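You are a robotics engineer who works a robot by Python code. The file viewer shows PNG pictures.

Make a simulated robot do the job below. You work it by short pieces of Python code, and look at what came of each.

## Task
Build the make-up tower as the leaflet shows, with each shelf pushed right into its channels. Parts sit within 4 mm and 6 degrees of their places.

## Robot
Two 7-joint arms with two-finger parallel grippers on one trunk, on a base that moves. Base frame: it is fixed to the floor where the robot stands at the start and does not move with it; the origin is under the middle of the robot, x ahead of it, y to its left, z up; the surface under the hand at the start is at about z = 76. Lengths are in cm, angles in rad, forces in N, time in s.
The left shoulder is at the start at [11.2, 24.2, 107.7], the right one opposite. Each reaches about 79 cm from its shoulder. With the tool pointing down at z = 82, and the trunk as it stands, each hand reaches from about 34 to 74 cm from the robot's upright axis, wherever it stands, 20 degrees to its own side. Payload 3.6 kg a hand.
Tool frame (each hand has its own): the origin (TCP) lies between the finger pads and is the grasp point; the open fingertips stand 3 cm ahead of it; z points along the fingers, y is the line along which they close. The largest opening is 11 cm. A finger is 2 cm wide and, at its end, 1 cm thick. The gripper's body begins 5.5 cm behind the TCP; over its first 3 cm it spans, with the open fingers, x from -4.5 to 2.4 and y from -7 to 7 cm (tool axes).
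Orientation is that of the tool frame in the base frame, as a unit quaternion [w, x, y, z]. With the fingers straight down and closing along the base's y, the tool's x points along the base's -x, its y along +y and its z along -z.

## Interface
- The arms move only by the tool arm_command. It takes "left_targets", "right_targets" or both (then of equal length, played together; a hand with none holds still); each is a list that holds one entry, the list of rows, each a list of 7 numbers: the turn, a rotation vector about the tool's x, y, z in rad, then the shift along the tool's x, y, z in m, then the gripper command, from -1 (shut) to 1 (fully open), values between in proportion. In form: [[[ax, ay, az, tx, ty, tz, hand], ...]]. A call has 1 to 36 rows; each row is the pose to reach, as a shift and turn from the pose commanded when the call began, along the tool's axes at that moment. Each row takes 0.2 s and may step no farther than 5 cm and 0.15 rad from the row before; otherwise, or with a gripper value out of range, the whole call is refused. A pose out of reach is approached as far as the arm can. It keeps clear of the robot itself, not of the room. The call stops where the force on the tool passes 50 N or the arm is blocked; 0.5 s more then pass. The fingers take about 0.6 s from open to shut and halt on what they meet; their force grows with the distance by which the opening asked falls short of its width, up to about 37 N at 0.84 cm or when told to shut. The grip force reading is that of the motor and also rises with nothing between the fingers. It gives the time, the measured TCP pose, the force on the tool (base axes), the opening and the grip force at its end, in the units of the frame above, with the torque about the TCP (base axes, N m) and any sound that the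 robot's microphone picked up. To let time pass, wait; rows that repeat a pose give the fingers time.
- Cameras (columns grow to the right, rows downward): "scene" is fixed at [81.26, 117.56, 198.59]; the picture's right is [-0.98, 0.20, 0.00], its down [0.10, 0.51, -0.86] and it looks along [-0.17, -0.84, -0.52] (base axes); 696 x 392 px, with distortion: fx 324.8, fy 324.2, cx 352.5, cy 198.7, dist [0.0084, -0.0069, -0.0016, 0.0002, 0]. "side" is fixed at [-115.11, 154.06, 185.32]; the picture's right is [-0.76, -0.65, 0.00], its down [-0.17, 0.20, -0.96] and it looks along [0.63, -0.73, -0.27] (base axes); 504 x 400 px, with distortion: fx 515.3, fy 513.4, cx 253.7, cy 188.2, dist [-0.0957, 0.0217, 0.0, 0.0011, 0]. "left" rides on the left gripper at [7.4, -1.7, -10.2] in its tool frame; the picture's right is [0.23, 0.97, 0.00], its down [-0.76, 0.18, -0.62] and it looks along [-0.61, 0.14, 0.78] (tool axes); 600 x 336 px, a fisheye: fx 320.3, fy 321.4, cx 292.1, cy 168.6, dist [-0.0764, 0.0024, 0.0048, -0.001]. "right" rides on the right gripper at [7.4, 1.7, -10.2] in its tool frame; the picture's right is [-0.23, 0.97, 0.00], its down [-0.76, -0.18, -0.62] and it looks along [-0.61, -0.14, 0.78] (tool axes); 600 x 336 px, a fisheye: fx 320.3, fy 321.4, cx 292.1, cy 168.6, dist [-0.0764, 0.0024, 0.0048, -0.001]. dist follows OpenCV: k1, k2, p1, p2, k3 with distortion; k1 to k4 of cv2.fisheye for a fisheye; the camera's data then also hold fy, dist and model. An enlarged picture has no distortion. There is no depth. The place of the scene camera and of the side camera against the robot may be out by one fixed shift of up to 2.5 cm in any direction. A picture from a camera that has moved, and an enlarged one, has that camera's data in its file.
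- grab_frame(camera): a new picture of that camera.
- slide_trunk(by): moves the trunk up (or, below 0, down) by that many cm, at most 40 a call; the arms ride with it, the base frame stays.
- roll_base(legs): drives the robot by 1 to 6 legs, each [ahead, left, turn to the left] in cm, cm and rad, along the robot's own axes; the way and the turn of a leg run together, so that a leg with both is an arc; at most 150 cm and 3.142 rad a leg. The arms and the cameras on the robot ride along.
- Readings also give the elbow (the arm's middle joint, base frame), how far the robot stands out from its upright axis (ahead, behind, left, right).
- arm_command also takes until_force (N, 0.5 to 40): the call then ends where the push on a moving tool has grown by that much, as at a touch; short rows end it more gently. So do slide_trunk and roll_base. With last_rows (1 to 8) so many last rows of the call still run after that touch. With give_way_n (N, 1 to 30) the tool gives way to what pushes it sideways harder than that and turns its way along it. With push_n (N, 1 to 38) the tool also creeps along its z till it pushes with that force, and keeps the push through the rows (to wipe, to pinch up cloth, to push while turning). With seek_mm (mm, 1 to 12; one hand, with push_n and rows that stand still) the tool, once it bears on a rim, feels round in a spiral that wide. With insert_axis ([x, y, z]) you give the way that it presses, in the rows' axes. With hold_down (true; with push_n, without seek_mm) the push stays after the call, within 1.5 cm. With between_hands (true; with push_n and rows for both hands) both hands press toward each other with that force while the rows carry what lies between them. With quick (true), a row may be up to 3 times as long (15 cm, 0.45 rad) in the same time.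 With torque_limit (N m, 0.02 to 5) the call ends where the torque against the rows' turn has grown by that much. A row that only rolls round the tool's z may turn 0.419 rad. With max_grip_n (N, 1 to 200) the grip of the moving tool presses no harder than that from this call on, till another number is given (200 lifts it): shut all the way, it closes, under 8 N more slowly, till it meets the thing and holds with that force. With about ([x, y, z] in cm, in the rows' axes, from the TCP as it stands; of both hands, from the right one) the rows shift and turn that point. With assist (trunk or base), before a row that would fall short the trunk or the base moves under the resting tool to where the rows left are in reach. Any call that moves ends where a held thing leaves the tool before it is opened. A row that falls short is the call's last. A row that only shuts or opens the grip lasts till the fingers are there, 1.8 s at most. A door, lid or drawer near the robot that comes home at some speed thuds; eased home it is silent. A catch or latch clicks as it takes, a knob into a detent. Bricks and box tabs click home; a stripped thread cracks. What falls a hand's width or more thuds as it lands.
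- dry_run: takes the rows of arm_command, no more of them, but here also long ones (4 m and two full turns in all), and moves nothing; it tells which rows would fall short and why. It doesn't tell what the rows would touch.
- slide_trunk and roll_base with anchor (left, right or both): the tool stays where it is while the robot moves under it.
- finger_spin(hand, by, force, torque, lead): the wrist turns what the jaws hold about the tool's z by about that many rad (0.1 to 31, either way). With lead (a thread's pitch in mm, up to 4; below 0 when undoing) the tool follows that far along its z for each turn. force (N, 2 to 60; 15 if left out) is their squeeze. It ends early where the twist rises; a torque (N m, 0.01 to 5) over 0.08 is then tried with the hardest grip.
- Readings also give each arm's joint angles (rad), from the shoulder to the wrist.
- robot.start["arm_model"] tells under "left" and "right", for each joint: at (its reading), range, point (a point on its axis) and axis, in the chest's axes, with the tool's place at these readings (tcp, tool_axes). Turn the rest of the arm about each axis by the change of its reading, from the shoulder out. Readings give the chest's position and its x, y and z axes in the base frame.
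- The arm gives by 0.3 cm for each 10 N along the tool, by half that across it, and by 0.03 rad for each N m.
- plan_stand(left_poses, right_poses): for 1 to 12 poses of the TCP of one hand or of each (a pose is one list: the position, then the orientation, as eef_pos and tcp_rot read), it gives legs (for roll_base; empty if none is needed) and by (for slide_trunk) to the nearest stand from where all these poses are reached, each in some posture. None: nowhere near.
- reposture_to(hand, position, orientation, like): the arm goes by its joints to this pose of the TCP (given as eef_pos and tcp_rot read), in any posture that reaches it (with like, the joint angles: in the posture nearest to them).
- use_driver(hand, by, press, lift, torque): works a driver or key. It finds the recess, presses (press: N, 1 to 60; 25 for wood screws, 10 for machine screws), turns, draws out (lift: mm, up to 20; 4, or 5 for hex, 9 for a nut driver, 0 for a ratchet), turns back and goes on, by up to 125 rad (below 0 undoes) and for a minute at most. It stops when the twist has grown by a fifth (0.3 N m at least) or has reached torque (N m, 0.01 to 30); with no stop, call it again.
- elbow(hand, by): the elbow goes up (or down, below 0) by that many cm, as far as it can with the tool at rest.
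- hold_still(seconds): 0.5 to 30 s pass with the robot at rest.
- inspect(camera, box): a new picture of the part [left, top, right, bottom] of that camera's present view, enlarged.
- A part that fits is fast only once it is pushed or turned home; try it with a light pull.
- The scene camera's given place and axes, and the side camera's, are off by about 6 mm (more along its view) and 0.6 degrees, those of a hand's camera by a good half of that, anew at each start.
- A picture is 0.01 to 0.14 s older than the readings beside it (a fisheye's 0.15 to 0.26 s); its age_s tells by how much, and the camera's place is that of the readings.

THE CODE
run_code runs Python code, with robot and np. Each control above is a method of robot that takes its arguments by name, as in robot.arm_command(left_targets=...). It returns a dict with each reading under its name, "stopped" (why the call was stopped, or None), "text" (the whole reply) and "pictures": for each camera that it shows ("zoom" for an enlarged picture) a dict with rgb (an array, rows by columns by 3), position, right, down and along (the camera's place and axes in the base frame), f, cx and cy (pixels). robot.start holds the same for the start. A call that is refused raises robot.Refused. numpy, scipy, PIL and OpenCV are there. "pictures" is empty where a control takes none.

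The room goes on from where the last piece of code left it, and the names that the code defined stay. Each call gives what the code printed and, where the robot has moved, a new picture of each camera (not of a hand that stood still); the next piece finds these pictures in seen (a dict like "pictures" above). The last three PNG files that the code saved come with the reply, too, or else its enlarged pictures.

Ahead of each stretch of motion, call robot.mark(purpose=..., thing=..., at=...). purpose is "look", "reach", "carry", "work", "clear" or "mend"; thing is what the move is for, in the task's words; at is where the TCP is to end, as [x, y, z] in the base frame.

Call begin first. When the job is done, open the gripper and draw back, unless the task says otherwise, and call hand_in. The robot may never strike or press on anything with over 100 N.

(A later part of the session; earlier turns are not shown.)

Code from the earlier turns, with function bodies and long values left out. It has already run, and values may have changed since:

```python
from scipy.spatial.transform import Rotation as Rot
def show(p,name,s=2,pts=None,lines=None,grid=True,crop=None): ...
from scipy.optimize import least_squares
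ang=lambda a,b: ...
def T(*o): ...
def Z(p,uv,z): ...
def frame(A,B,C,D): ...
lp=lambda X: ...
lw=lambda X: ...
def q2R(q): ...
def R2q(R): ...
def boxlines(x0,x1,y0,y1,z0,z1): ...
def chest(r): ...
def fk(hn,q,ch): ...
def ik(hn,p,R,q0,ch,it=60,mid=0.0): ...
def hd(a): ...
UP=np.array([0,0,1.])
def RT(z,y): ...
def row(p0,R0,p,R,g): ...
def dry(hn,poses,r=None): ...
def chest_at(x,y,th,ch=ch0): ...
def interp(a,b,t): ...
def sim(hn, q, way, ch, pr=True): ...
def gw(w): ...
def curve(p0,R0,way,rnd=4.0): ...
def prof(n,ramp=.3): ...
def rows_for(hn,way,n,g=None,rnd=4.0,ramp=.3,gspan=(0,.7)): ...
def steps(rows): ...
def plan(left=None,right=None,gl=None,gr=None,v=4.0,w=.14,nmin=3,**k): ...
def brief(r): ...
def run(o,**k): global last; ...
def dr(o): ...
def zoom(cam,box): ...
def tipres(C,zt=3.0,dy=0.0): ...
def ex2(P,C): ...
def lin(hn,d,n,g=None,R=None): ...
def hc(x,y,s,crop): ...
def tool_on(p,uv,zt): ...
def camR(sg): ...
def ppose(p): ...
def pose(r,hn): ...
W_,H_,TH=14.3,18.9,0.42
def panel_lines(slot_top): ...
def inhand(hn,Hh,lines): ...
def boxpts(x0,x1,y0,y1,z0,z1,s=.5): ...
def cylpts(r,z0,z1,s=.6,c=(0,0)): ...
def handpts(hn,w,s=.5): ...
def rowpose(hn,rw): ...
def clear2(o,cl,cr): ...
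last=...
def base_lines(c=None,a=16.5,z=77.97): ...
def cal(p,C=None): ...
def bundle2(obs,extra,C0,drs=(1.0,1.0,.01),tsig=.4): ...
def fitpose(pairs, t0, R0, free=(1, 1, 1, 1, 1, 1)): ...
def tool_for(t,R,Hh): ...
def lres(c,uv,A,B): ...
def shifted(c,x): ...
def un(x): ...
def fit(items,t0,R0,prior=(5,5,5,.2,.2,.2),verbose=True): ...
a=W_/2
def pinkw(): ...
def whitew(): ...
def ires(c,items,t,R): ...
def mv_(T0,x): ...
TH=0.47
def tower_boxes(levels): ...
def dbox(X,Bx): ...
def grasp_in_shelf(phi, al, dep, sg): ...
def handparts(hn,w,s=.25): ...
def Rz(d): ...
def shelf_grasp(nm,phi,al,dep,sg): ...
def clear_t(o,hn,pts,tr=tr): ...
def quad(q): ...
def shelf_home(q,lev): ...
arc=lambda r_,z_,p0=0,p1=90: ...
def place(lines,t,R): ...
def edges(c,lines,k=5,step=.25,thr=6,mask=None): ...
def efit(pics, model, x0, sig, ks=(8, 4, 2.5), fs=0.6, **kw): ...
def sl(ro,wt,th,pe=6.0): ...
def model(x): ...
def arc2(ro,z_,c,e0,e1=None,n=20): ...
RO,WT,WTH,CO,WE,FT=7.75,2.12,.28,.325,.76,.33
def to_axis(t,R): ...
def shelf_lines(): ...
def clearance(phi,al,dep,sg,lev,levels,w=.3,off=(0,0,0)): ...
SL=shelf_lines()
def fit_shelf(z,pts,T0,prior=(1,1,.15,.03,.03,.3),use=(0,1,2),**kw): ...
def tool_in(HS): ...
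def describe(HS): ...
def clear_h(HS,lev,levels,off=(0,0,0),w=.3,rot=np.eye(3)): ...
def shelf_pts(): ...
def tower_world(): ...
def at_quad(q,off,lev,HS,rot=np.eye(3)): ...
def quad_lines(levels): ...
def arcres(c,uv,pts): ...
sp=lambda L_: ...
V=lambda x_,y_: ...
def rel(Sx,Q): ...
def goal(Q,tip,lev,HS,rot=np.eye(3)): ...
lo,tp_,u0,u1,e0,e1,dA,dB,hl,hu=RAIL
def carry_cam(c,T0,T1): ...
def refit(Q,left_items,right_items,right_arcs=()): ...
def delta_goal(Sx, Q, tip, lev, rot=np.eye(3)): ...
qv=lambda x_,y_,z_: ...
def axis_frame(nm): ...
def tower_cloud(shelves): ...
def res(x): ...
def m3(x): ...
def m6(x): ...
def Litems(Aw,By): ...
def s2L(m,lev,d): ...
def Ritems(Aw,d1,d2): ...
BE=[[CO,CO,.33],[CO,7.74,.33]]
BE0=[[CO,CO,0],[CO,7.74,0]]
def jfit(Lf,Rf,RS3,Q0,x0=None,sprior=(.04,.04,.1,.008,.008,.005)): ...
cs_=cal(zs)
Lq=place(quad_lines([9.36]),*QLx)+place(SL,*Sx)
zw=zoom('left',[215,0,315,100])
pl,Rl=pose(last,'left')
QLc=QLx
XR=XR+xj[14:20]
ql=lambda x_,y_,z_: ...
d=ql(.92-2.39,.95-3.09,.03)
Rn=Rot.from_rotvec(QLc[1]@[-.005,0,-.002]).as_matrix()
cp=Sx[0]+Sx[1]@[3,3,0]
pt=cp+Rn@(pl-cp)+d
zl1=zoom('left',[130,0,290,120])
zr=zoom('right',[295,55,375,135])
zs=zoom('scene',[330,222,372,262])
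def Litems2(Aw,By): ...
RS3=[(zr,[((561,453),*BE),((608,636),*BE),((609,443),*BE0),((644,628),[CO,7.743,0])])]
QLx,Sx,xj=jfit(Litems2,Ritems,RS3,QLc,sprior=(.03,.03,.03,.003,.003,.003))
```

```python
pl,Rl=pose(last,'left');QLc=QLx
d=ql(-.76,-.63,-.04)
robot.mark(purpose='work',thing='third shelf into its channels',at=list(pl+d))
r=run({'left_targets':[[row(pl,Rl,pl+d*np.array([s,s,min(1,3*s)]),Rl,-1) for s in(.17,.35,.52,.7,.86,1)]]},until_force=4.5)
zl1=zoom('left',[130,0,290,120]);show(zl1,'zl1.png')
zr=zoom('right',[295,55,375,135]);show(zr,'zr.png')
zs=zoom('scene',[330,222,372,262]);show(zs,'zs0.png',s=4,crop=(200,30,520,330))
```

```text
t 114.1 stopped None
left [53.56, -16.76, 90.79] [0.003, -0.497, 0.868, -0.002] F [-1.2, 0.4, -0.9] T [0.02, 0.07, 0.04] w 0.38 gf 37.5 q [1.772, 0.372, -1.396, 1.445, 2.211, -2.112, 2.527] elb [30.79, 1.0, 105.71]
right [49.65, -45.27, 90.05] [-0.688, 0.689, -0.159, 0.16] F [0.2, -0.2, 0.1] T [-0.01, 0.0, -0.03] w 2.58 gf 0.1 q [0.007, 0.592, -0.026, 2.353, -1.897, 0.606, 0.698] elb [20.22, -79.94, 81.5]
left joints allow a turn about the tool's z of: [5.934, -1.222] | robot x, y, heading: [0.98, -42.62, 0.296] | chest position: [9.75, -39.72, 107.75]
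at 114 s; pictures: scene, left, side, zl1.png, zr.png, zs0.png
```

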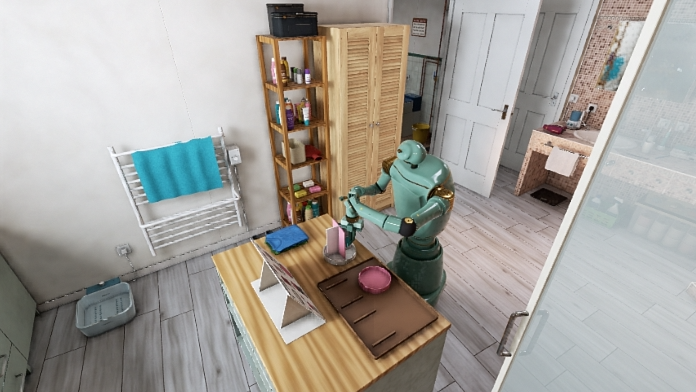

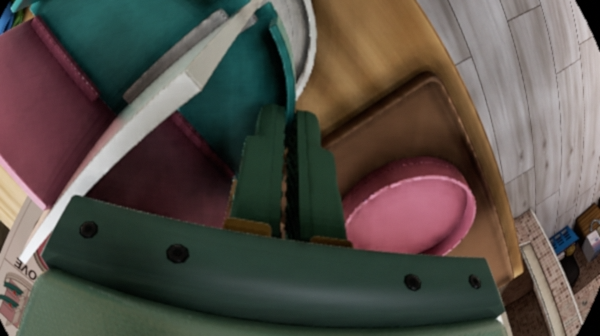

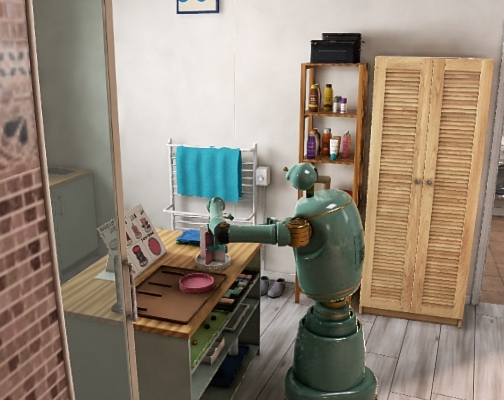

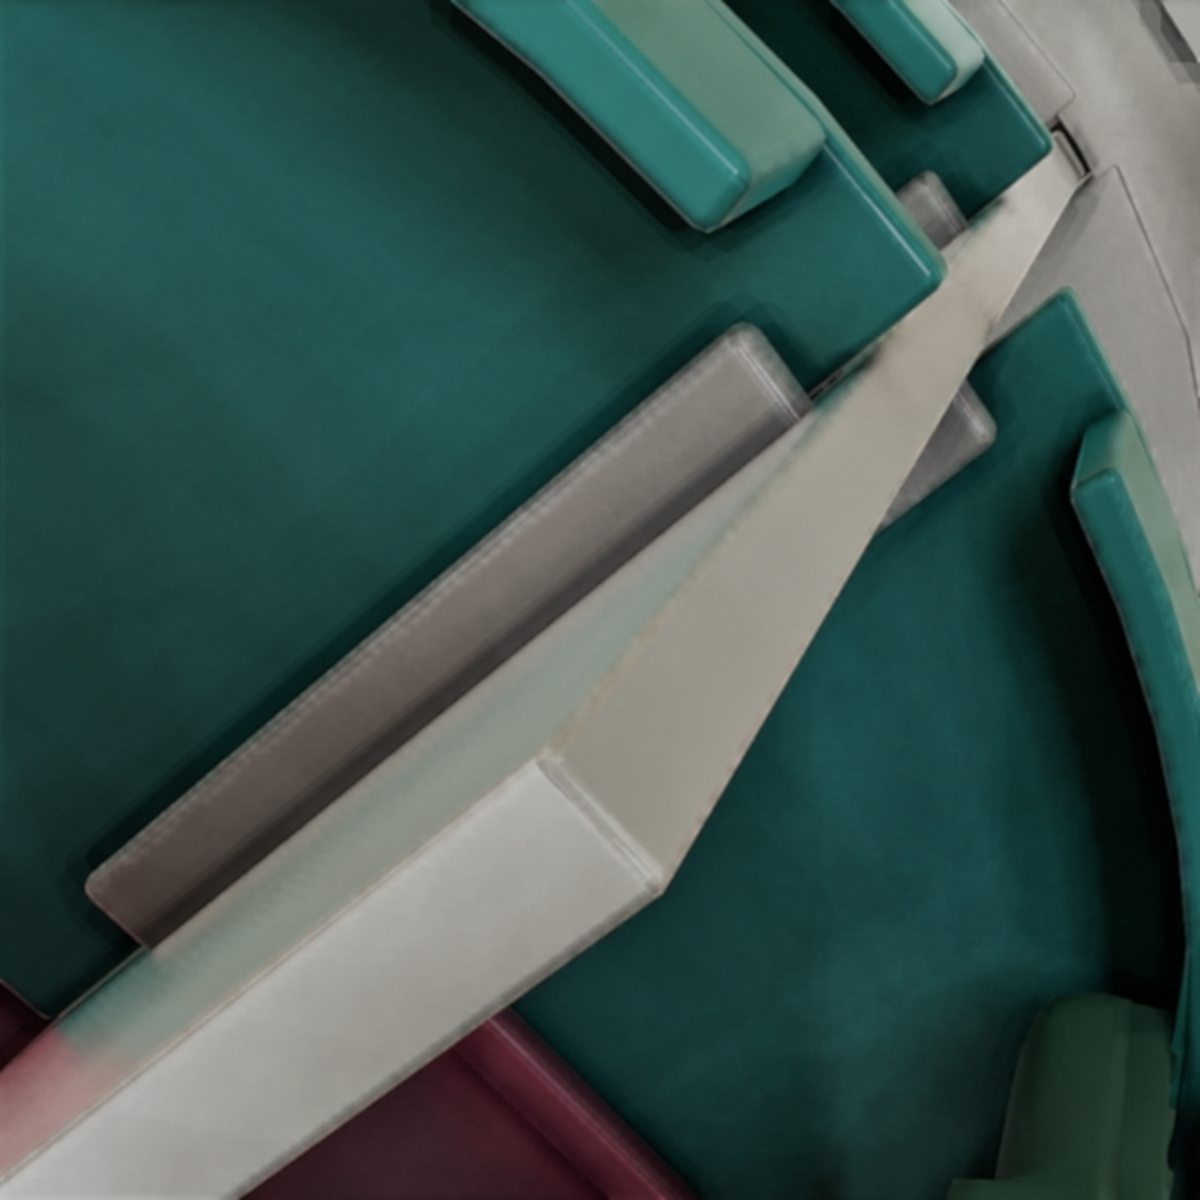

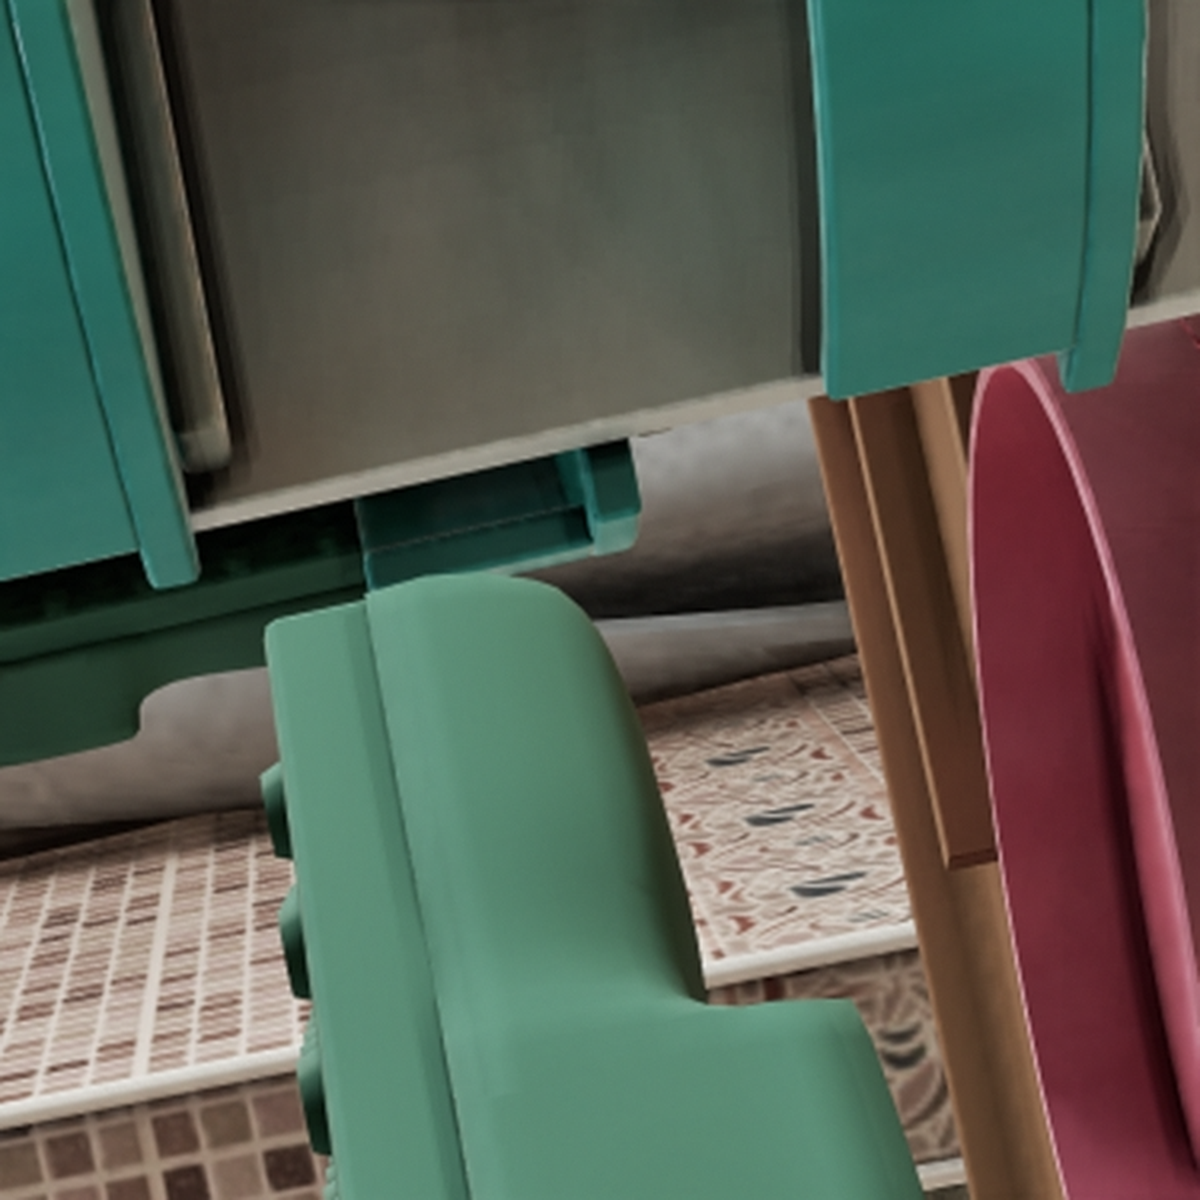

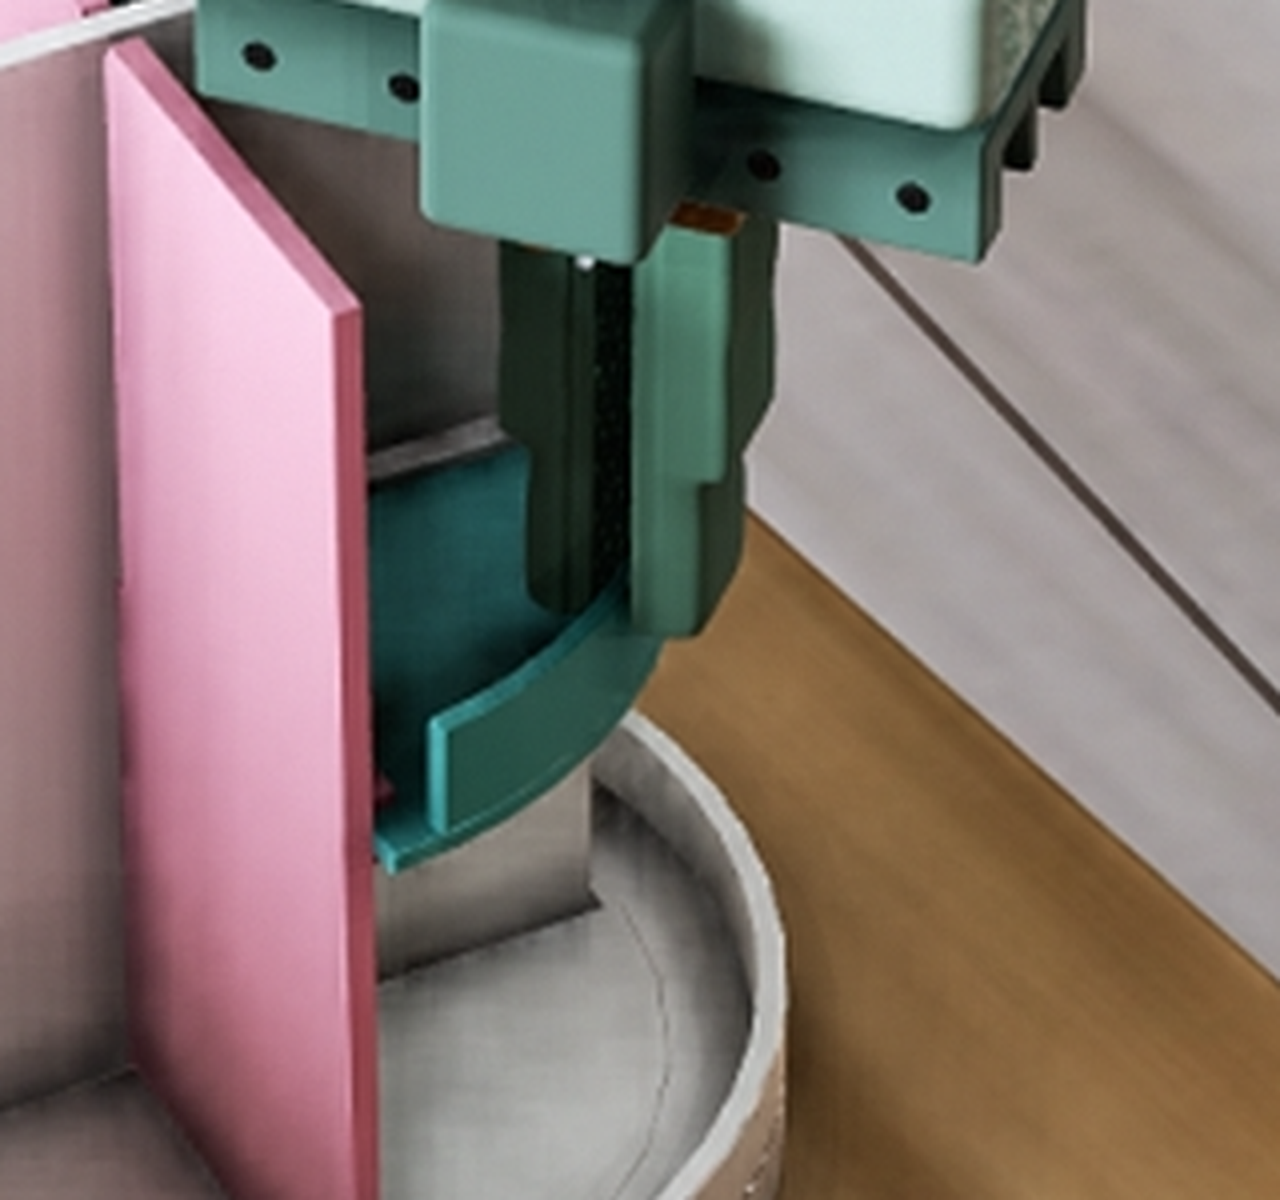

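```python
zd=zoom('left',[335,125,495,285]);cd=cal(zd)
zdr=zoom('right',[340,70,440,170]);cdr=shifted(cal(zdr),XR)
zds=zoom('scene',[352,258,398,298]);cds=cal(zds)
th_=np.radians(np.arange(0,361,6))
def circ(c,r,z): return np.stack([c[0]+r*np.cos(th_),c[1]+r*np.sin(th_),np.full_like(th_,z)],1)
DL=[circ((46.25,4.8),8,80),circ((46.25,4.8),8,76.45)]
show(cd,'zd.png',lines=DL);show(cdr,'zdr.png',lines=DL);show(cds,'zds.png',lines=DL)
```

```text
at 114 s; pictures: zd.png, zdr.png, zds.png
```

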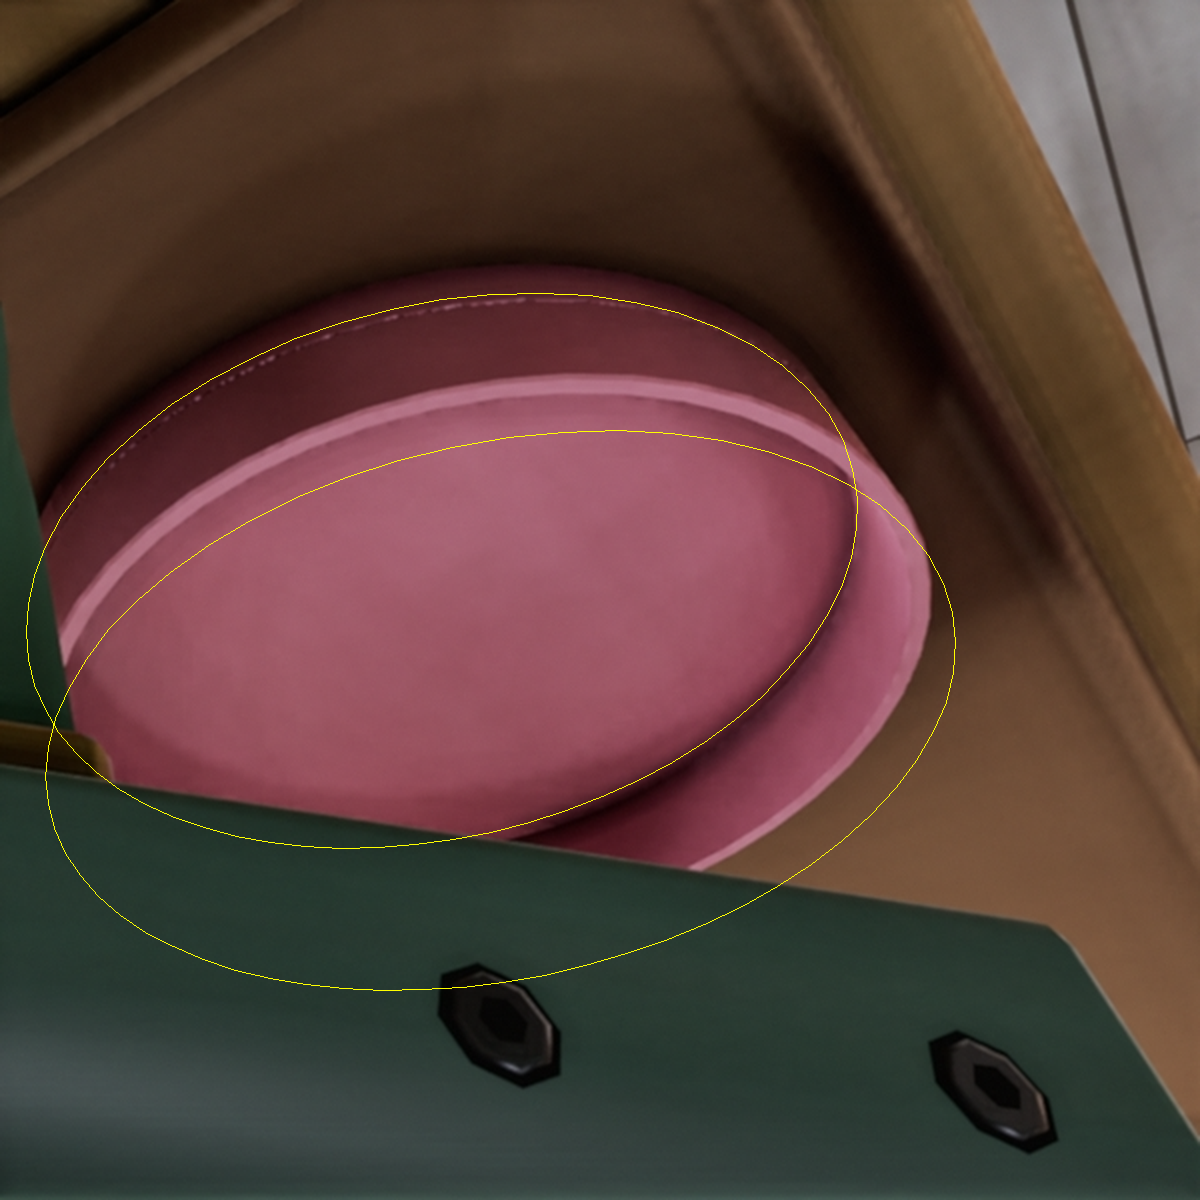

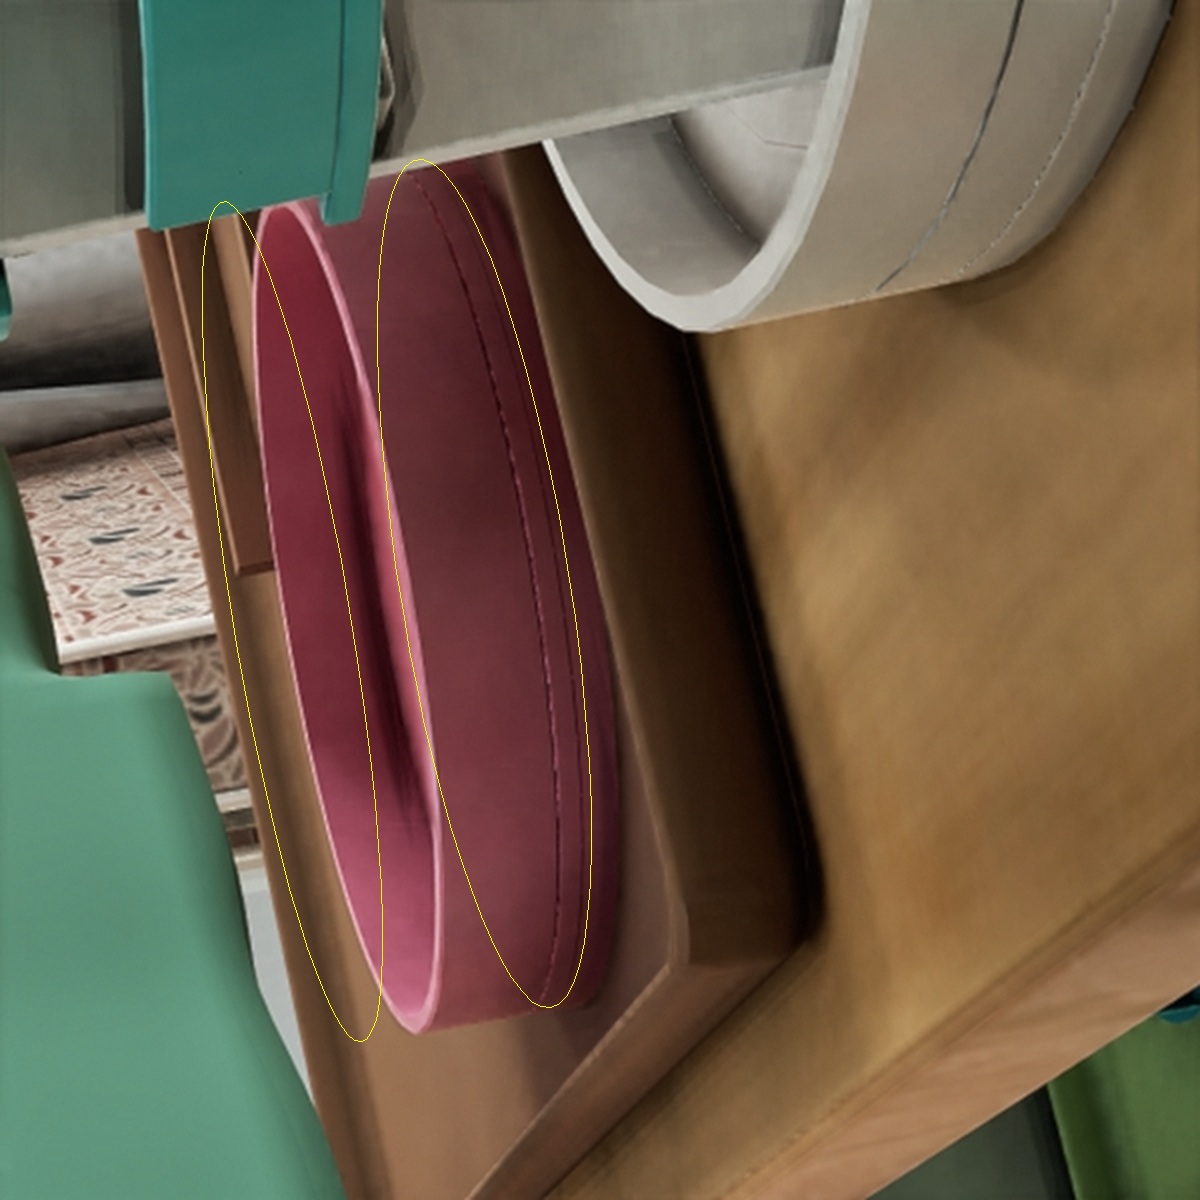

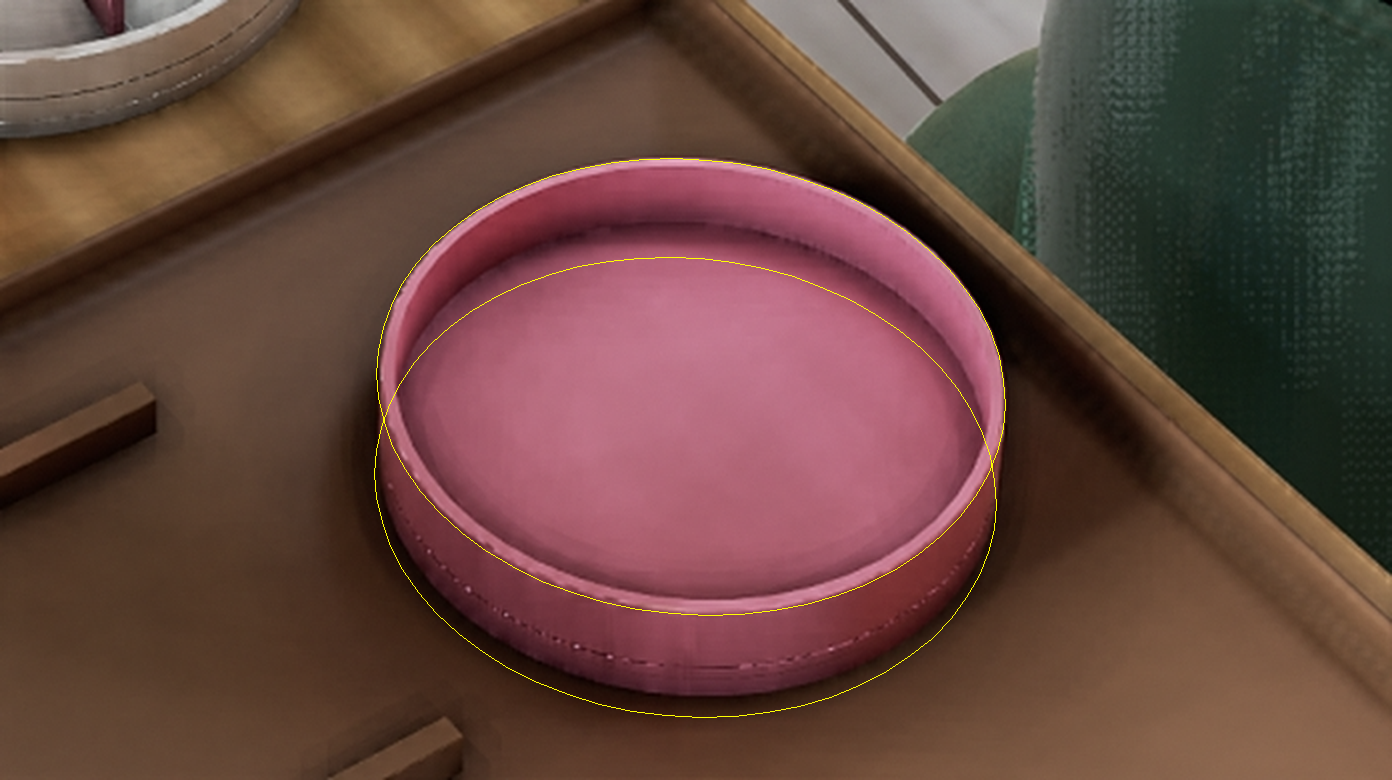

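```python
th_=np.radians(np.arange(0,361,1.5))
obs=[(cd,'o',[(60,630),(200,495),(400,400),(580,374),(750,398),(880,472),(930,590),(880,730),(780,820),(705,870)]),
(cd,'i',[(68,660),(230,497),(420,414),(600,394),(760,425)]),(cd,'b',[(40,512),(200,367),(400,279),(530,263),(700,298),(800,372)]),(cd,'f',[(853,520),(800,665),(690,770),(520,838)]),
(cdr,'o',[(252,300),(270,520),(310,780),(360,950),(420,1033),(441,880),(421,660),(372,400),(300,199)]),(cdr,'b',[(621,830),(612,950)]),
(cds,'o',[(378,385),(670,158),(1004,400),(705,614),(470,219),(900,219)]),(cds,'i',[(700,599),(670,166)]),(cds,'b',[(705,695)]),(cds,'f',[(670,222)])]
def dl(x):
    c=x[:2];return {'o':circ(c,x[2],x[3]),'i':circ(c,x[2]-x[4],x[3]),'b':circ(c,x[2],x[5]),'f':circ(c,x[2]-x[4],x[6])}
def res(x):
    D=dl(x);r=[]
    for c,k,P in obs:
        off=x[7:10] if c is cdr else x[10:13] if c is cds else np.zeros(3)
        for uv in P:r+=arcres(c,uv,D[k]+off)
    return np.array(r+list(x[7:10]/.15)+list(x[10:13]/.3)+[(x[5]-76.45)/.1])
s=least_squares(res,[46.1,4,7.9,79.4,.3,76.45,77.4]+[0]*6,loss='soft_l1');print(s.x.round(2),s.fun.round(1));xd=s.x
show(cd,'zd.png',lines=list(dl(xd).values()))
```

```text
[46.31  4.31  7.99 79.21  0.39 76.24 77.31  0.01 -0.09 -0.14 -0.25 -0.07  0.29] [ 0.2  3.3 -0.4 -1.2 -0.7 -0.9  0.4  0.1  1.6 -0.9  0.   3.2 -0.1 -0.9 -0.6 -0.9  5.6  0.5 -1.1  0.8  3.4  0.6  1.3 -2.2 -0.5  0.1  1.5 -1.1 -0.3
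  0.2  0.5  0.5  0.2 -0.5 -0.5 -1.1 -1.1  0.1  0.1 -1.2  1.5 -2.6  0.2 -1.1  0.7  0.5  0.  -0.6 -0.9 -0.8 -0.2  1.  -2.1]
at 114 s; pictures: zd.png
```

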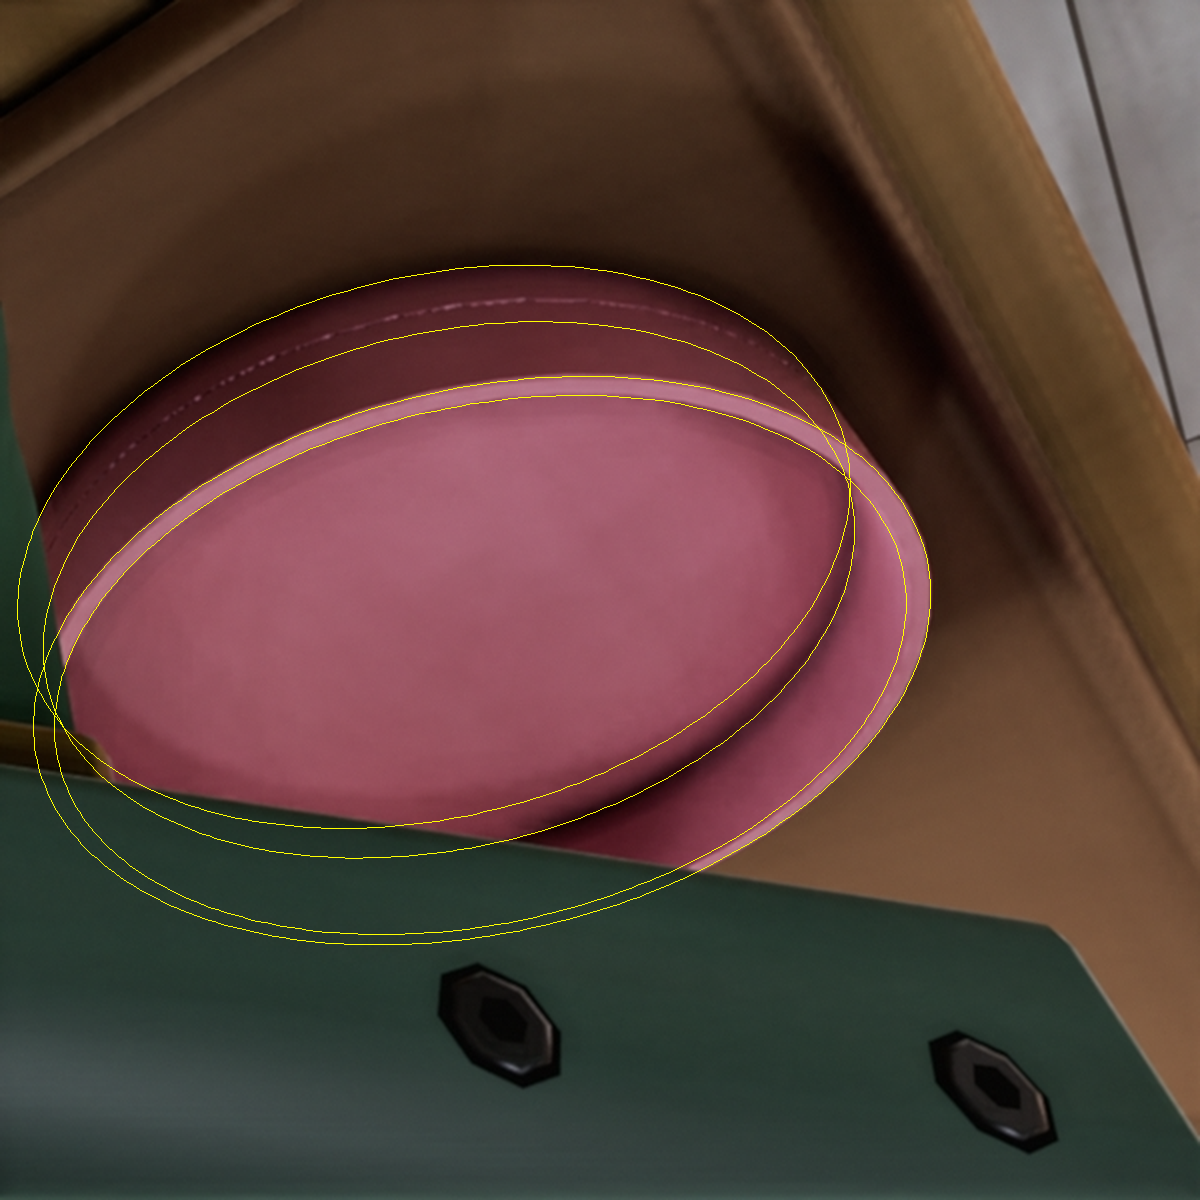

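```python
tr=tower_cloud([('R',5.86),('R',12.86),('L',9.36)])
pl,Rl=pose(last,'left');g=gw(1.9)
DC=np.array([46.3,4.3]);RD=7.82
Rd=RT(-UP,hd(120));Pd=np.array([*DC,80.75])+hd(300)*RD
out=hd(151)
ws=[[0,0,0],[0,0,.4],[0,0,1.5],out*.9+[0,0,2.2],out*2.4+[0,0,2.4],out*3.4+hd(100)*.3+[0,0,2.4]]
o={'left_targets':[[row(pl,Rl,pl+np.array(w_,float),Rl,g) for w_ in ws]]}
print(clear_t(o,'left',handpts('left',1.9),tr))
robot.mark(purpose='clear',thing='third shelf',at=list(pl+ws[-1]))
r=run(o)
zl1=zoom('left',[100,0,260,120]);show(zl1,'zl1.png')
zl2=zoom('left',[0,20,220,240]);show(zl2,'zl2.png')
zs=zoom('scene',[325,216,367,262]);show(zs,'zs0.png',s=3,crop=(150,0,550,390))
```

```text
[0.7 0.8 1.3 1.8 2.  2.5]
t 116.0 stopped None
left [50.58, -14.91, 93.13] [0.004, -0.495, 0.869, -0.004] F [-1.1, 0.4, 0.3] T [0.0, -0.02, 0.03] w 1.9 gf 0.1 q [1.833, 0.485, -1.417, 1.595, 2.299, -2.128, 2.581] elb [28.71, 3.84, 107.75]
right [49.66, -45.3, 90.03] [-0.688, 0.689, -0.159, 0.16] F [-0.5, 0.4, 0.9] T [0.04, 0.04, 0.0] w 2.58 gf 0.0 q [0.007, 0.592, -0.026, 2.353, -1.897, 0.606, 0.698] elb [20.22, -79.94, 81.5]
left joints allow a turn about the tool's z of: [5.934, -1.222] | robot x, y, heading: [0.99, -42.62, 0.296] | chest position: [9.77, -39.74, 107.75]
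at 116 s; pictures: scene, left, side, zl1.png, zl2.png, zs0.png
```

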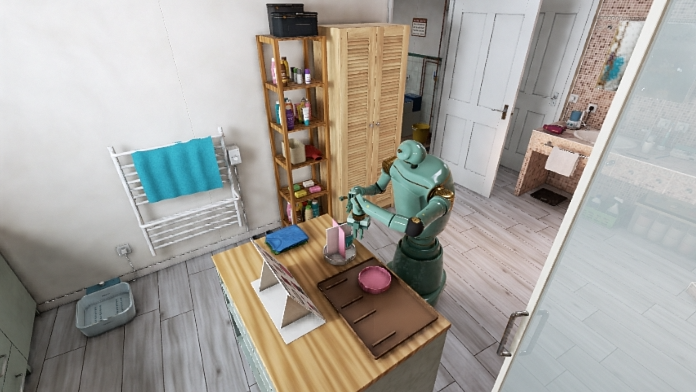

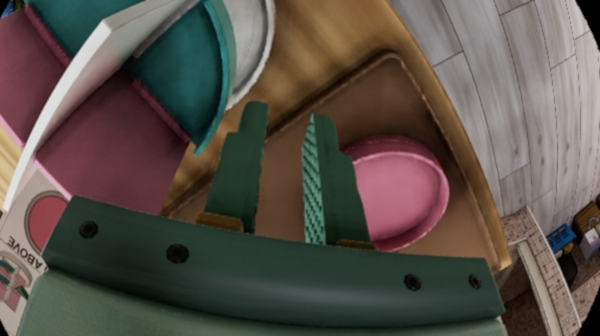

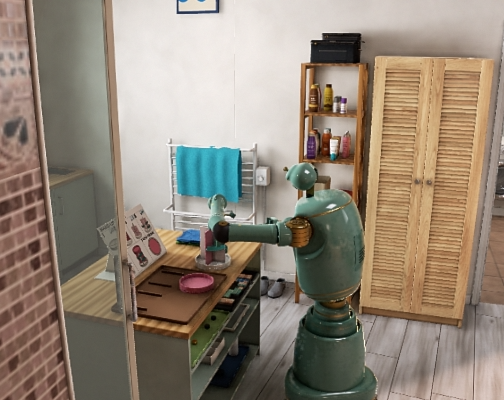

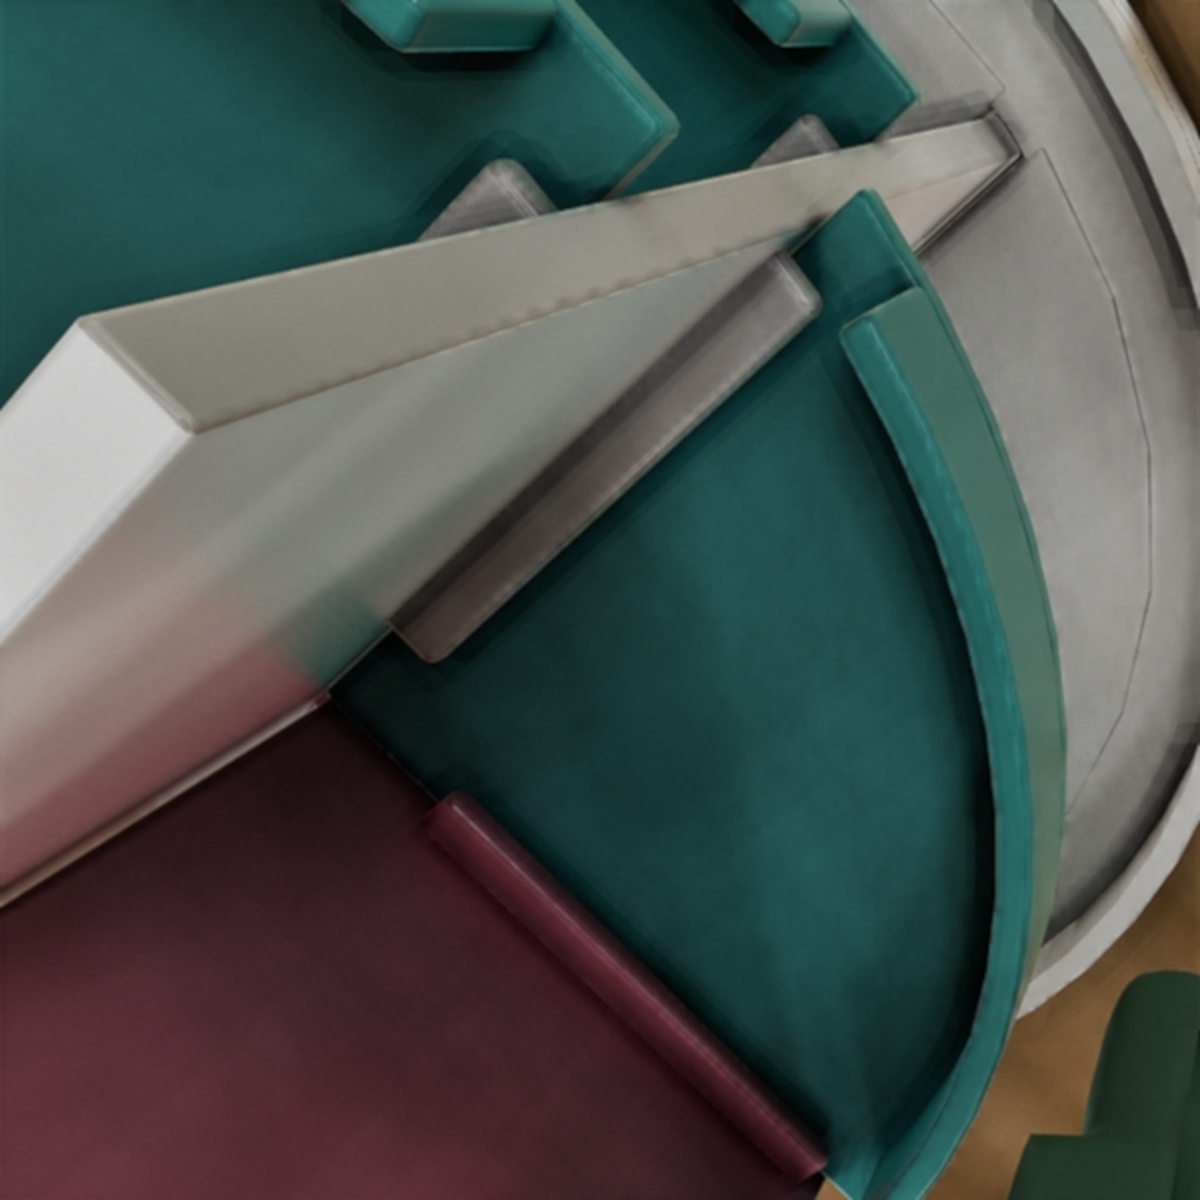

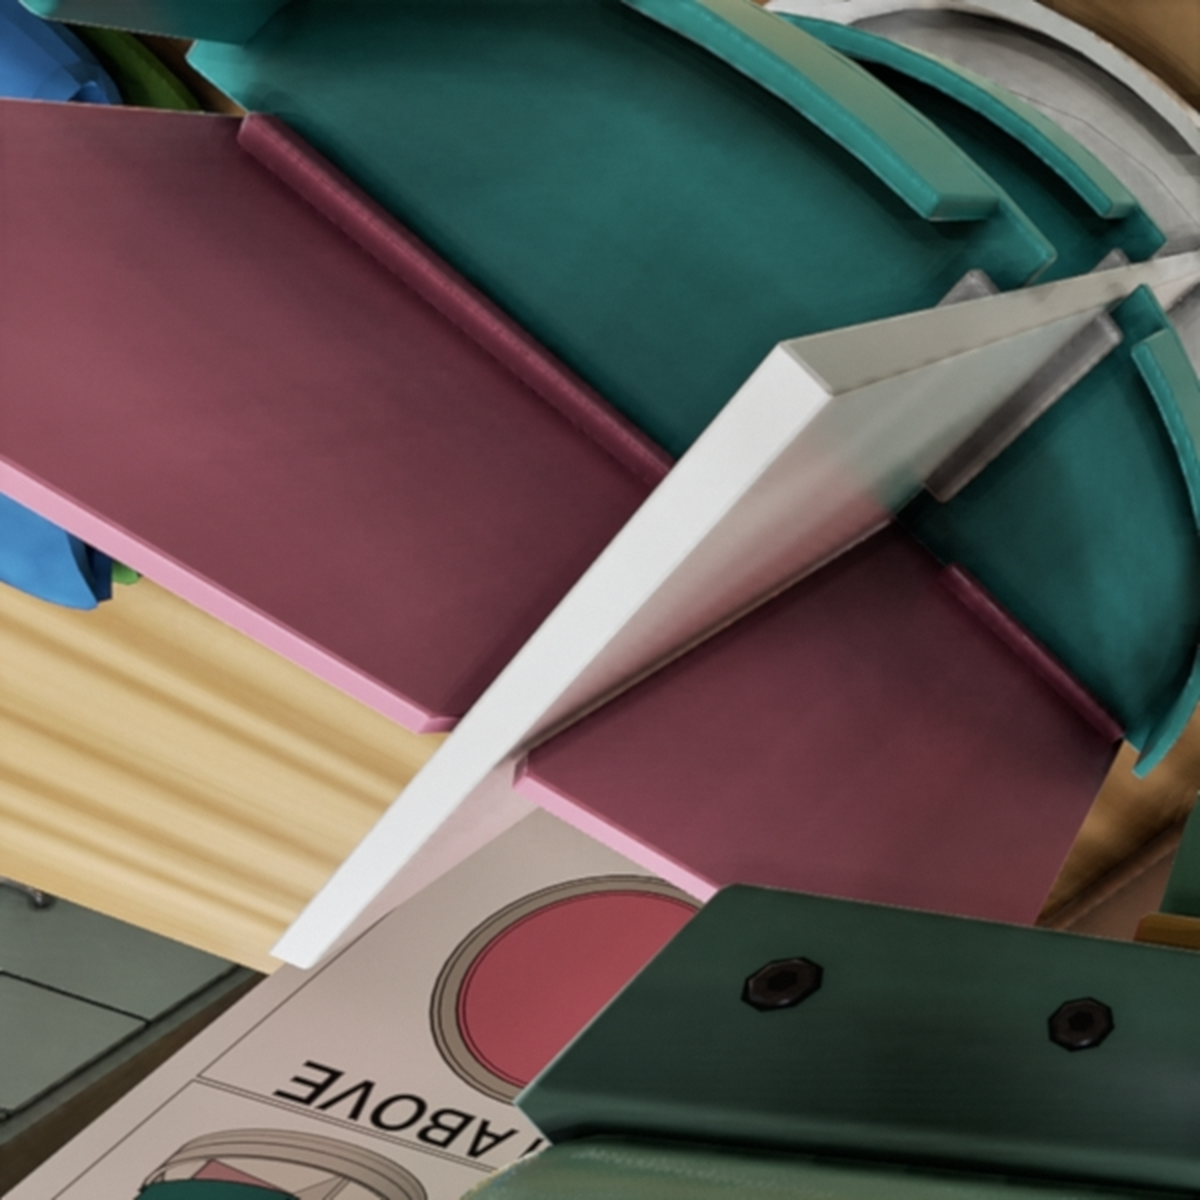

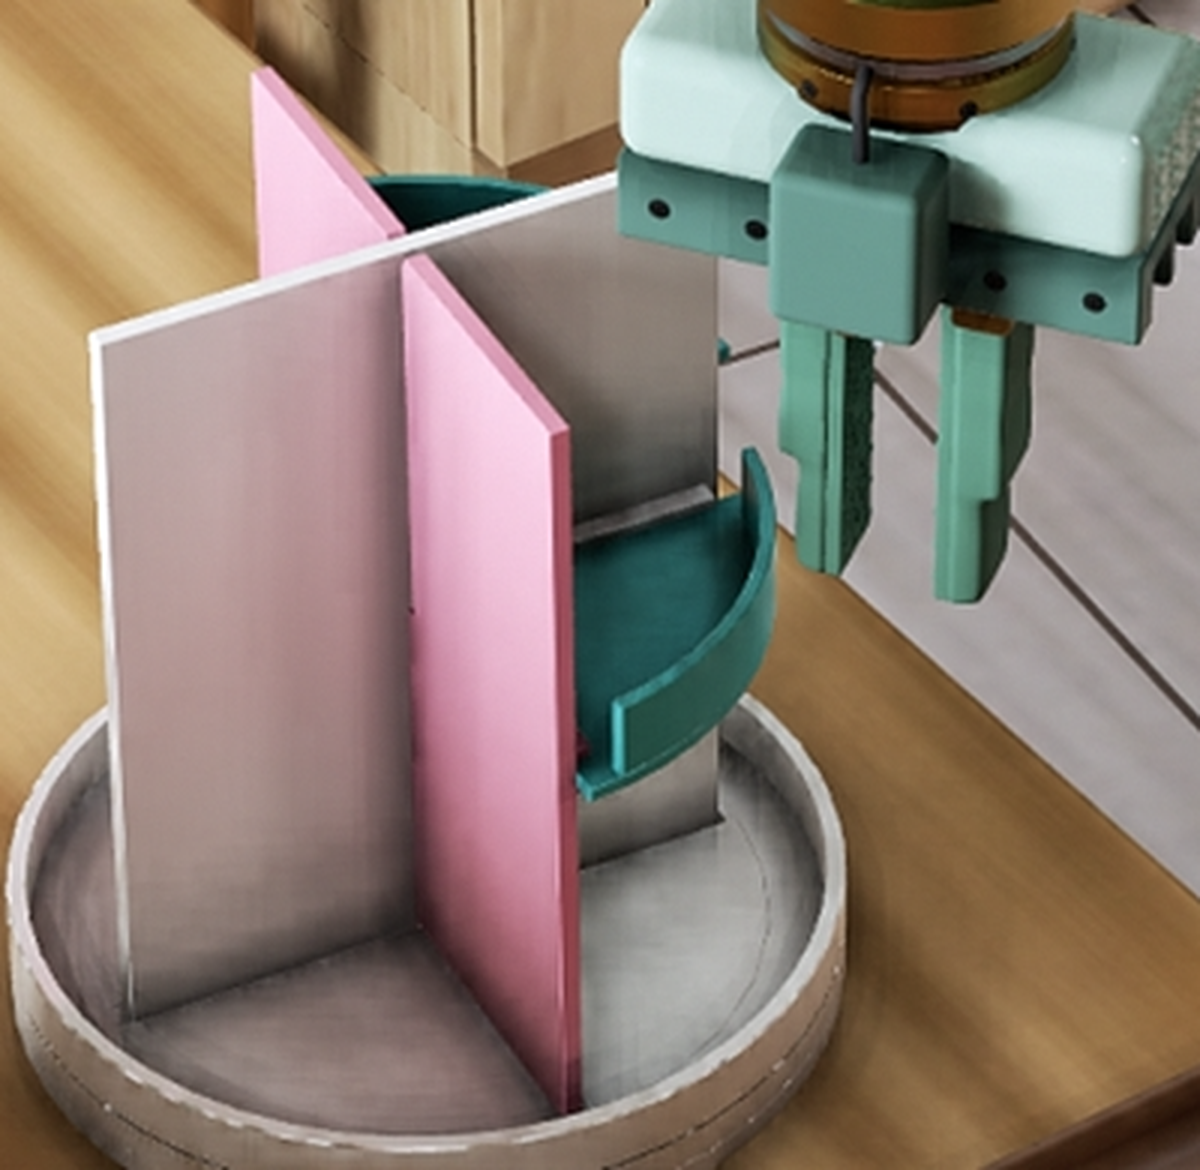

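```python
ztop=zl2;ztop1=zl1;ztops=zs
pl,Rl=pose(last,'left')
hov=Pd+[0,0,3.3]
way=[(np.array([48.3,-9.,92.5]),interp((pl,Rl),(hov,Rd),.4)[1]),(hov+[0,0,3.5],Rd),(hov,Rd)]
o=plan(left=way,gl=gw(2.0),v=3.5,rnd=4)
print(clear_t(o,'left',handpts('left',2),tr));dr(o)
robot.mark(purpose='reach',thing='top dish',at=list(hov))
r=run(o)
zd=zoom('left',[230,0,500,270]);cd=cal(zd)
show(cd,'zd.png',lines=list(dl(xd).values()))
zdr=zoom('right',[330,60,430,160]);cdr=shifted(cal(zdr),XR);show(cdr,'zdr.png',lines=list(dl(xd).values()))
```

```text
[2.9 4.  5.2 6.5 7.8 8.  7.8]
7 rows: every row is in reach
t 117.9 stopped None
left [50.04, -2.41, 84.25] [-0.002, -0.257, 0.966, 0.0] F [0.7, -0.2, 0.0] T [0.01, 0.0, 0.01] w 1.9 gf 0.0 q [1.484, 0.674, -1.164, 1.508, 2.028, -2.147, 1.721] elb [23.13, 7.78, 99.52]
right [49.66, -45.29, 90.04] [-0.688, 0.689, -0.16, 0.161] F [-0.6, 0.4, 0.1] T [0.04, 0.02, 0.02] w 2.58 gf 0.0 q [0.007, 0.592, -0.028, 2.351, -1.894, 0.604, 0.695] elb [19.95, -80.14, 81.41]
left joints allow a turn about the tool's z of: [5.061, -1.396] | robot x, y, heading: [0.99, -42.62, 0.296] | chest position: [9.78, -39.85, 107.94]
at 118 s; pictures: scene, left, side, zd.png, zdr.png
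```

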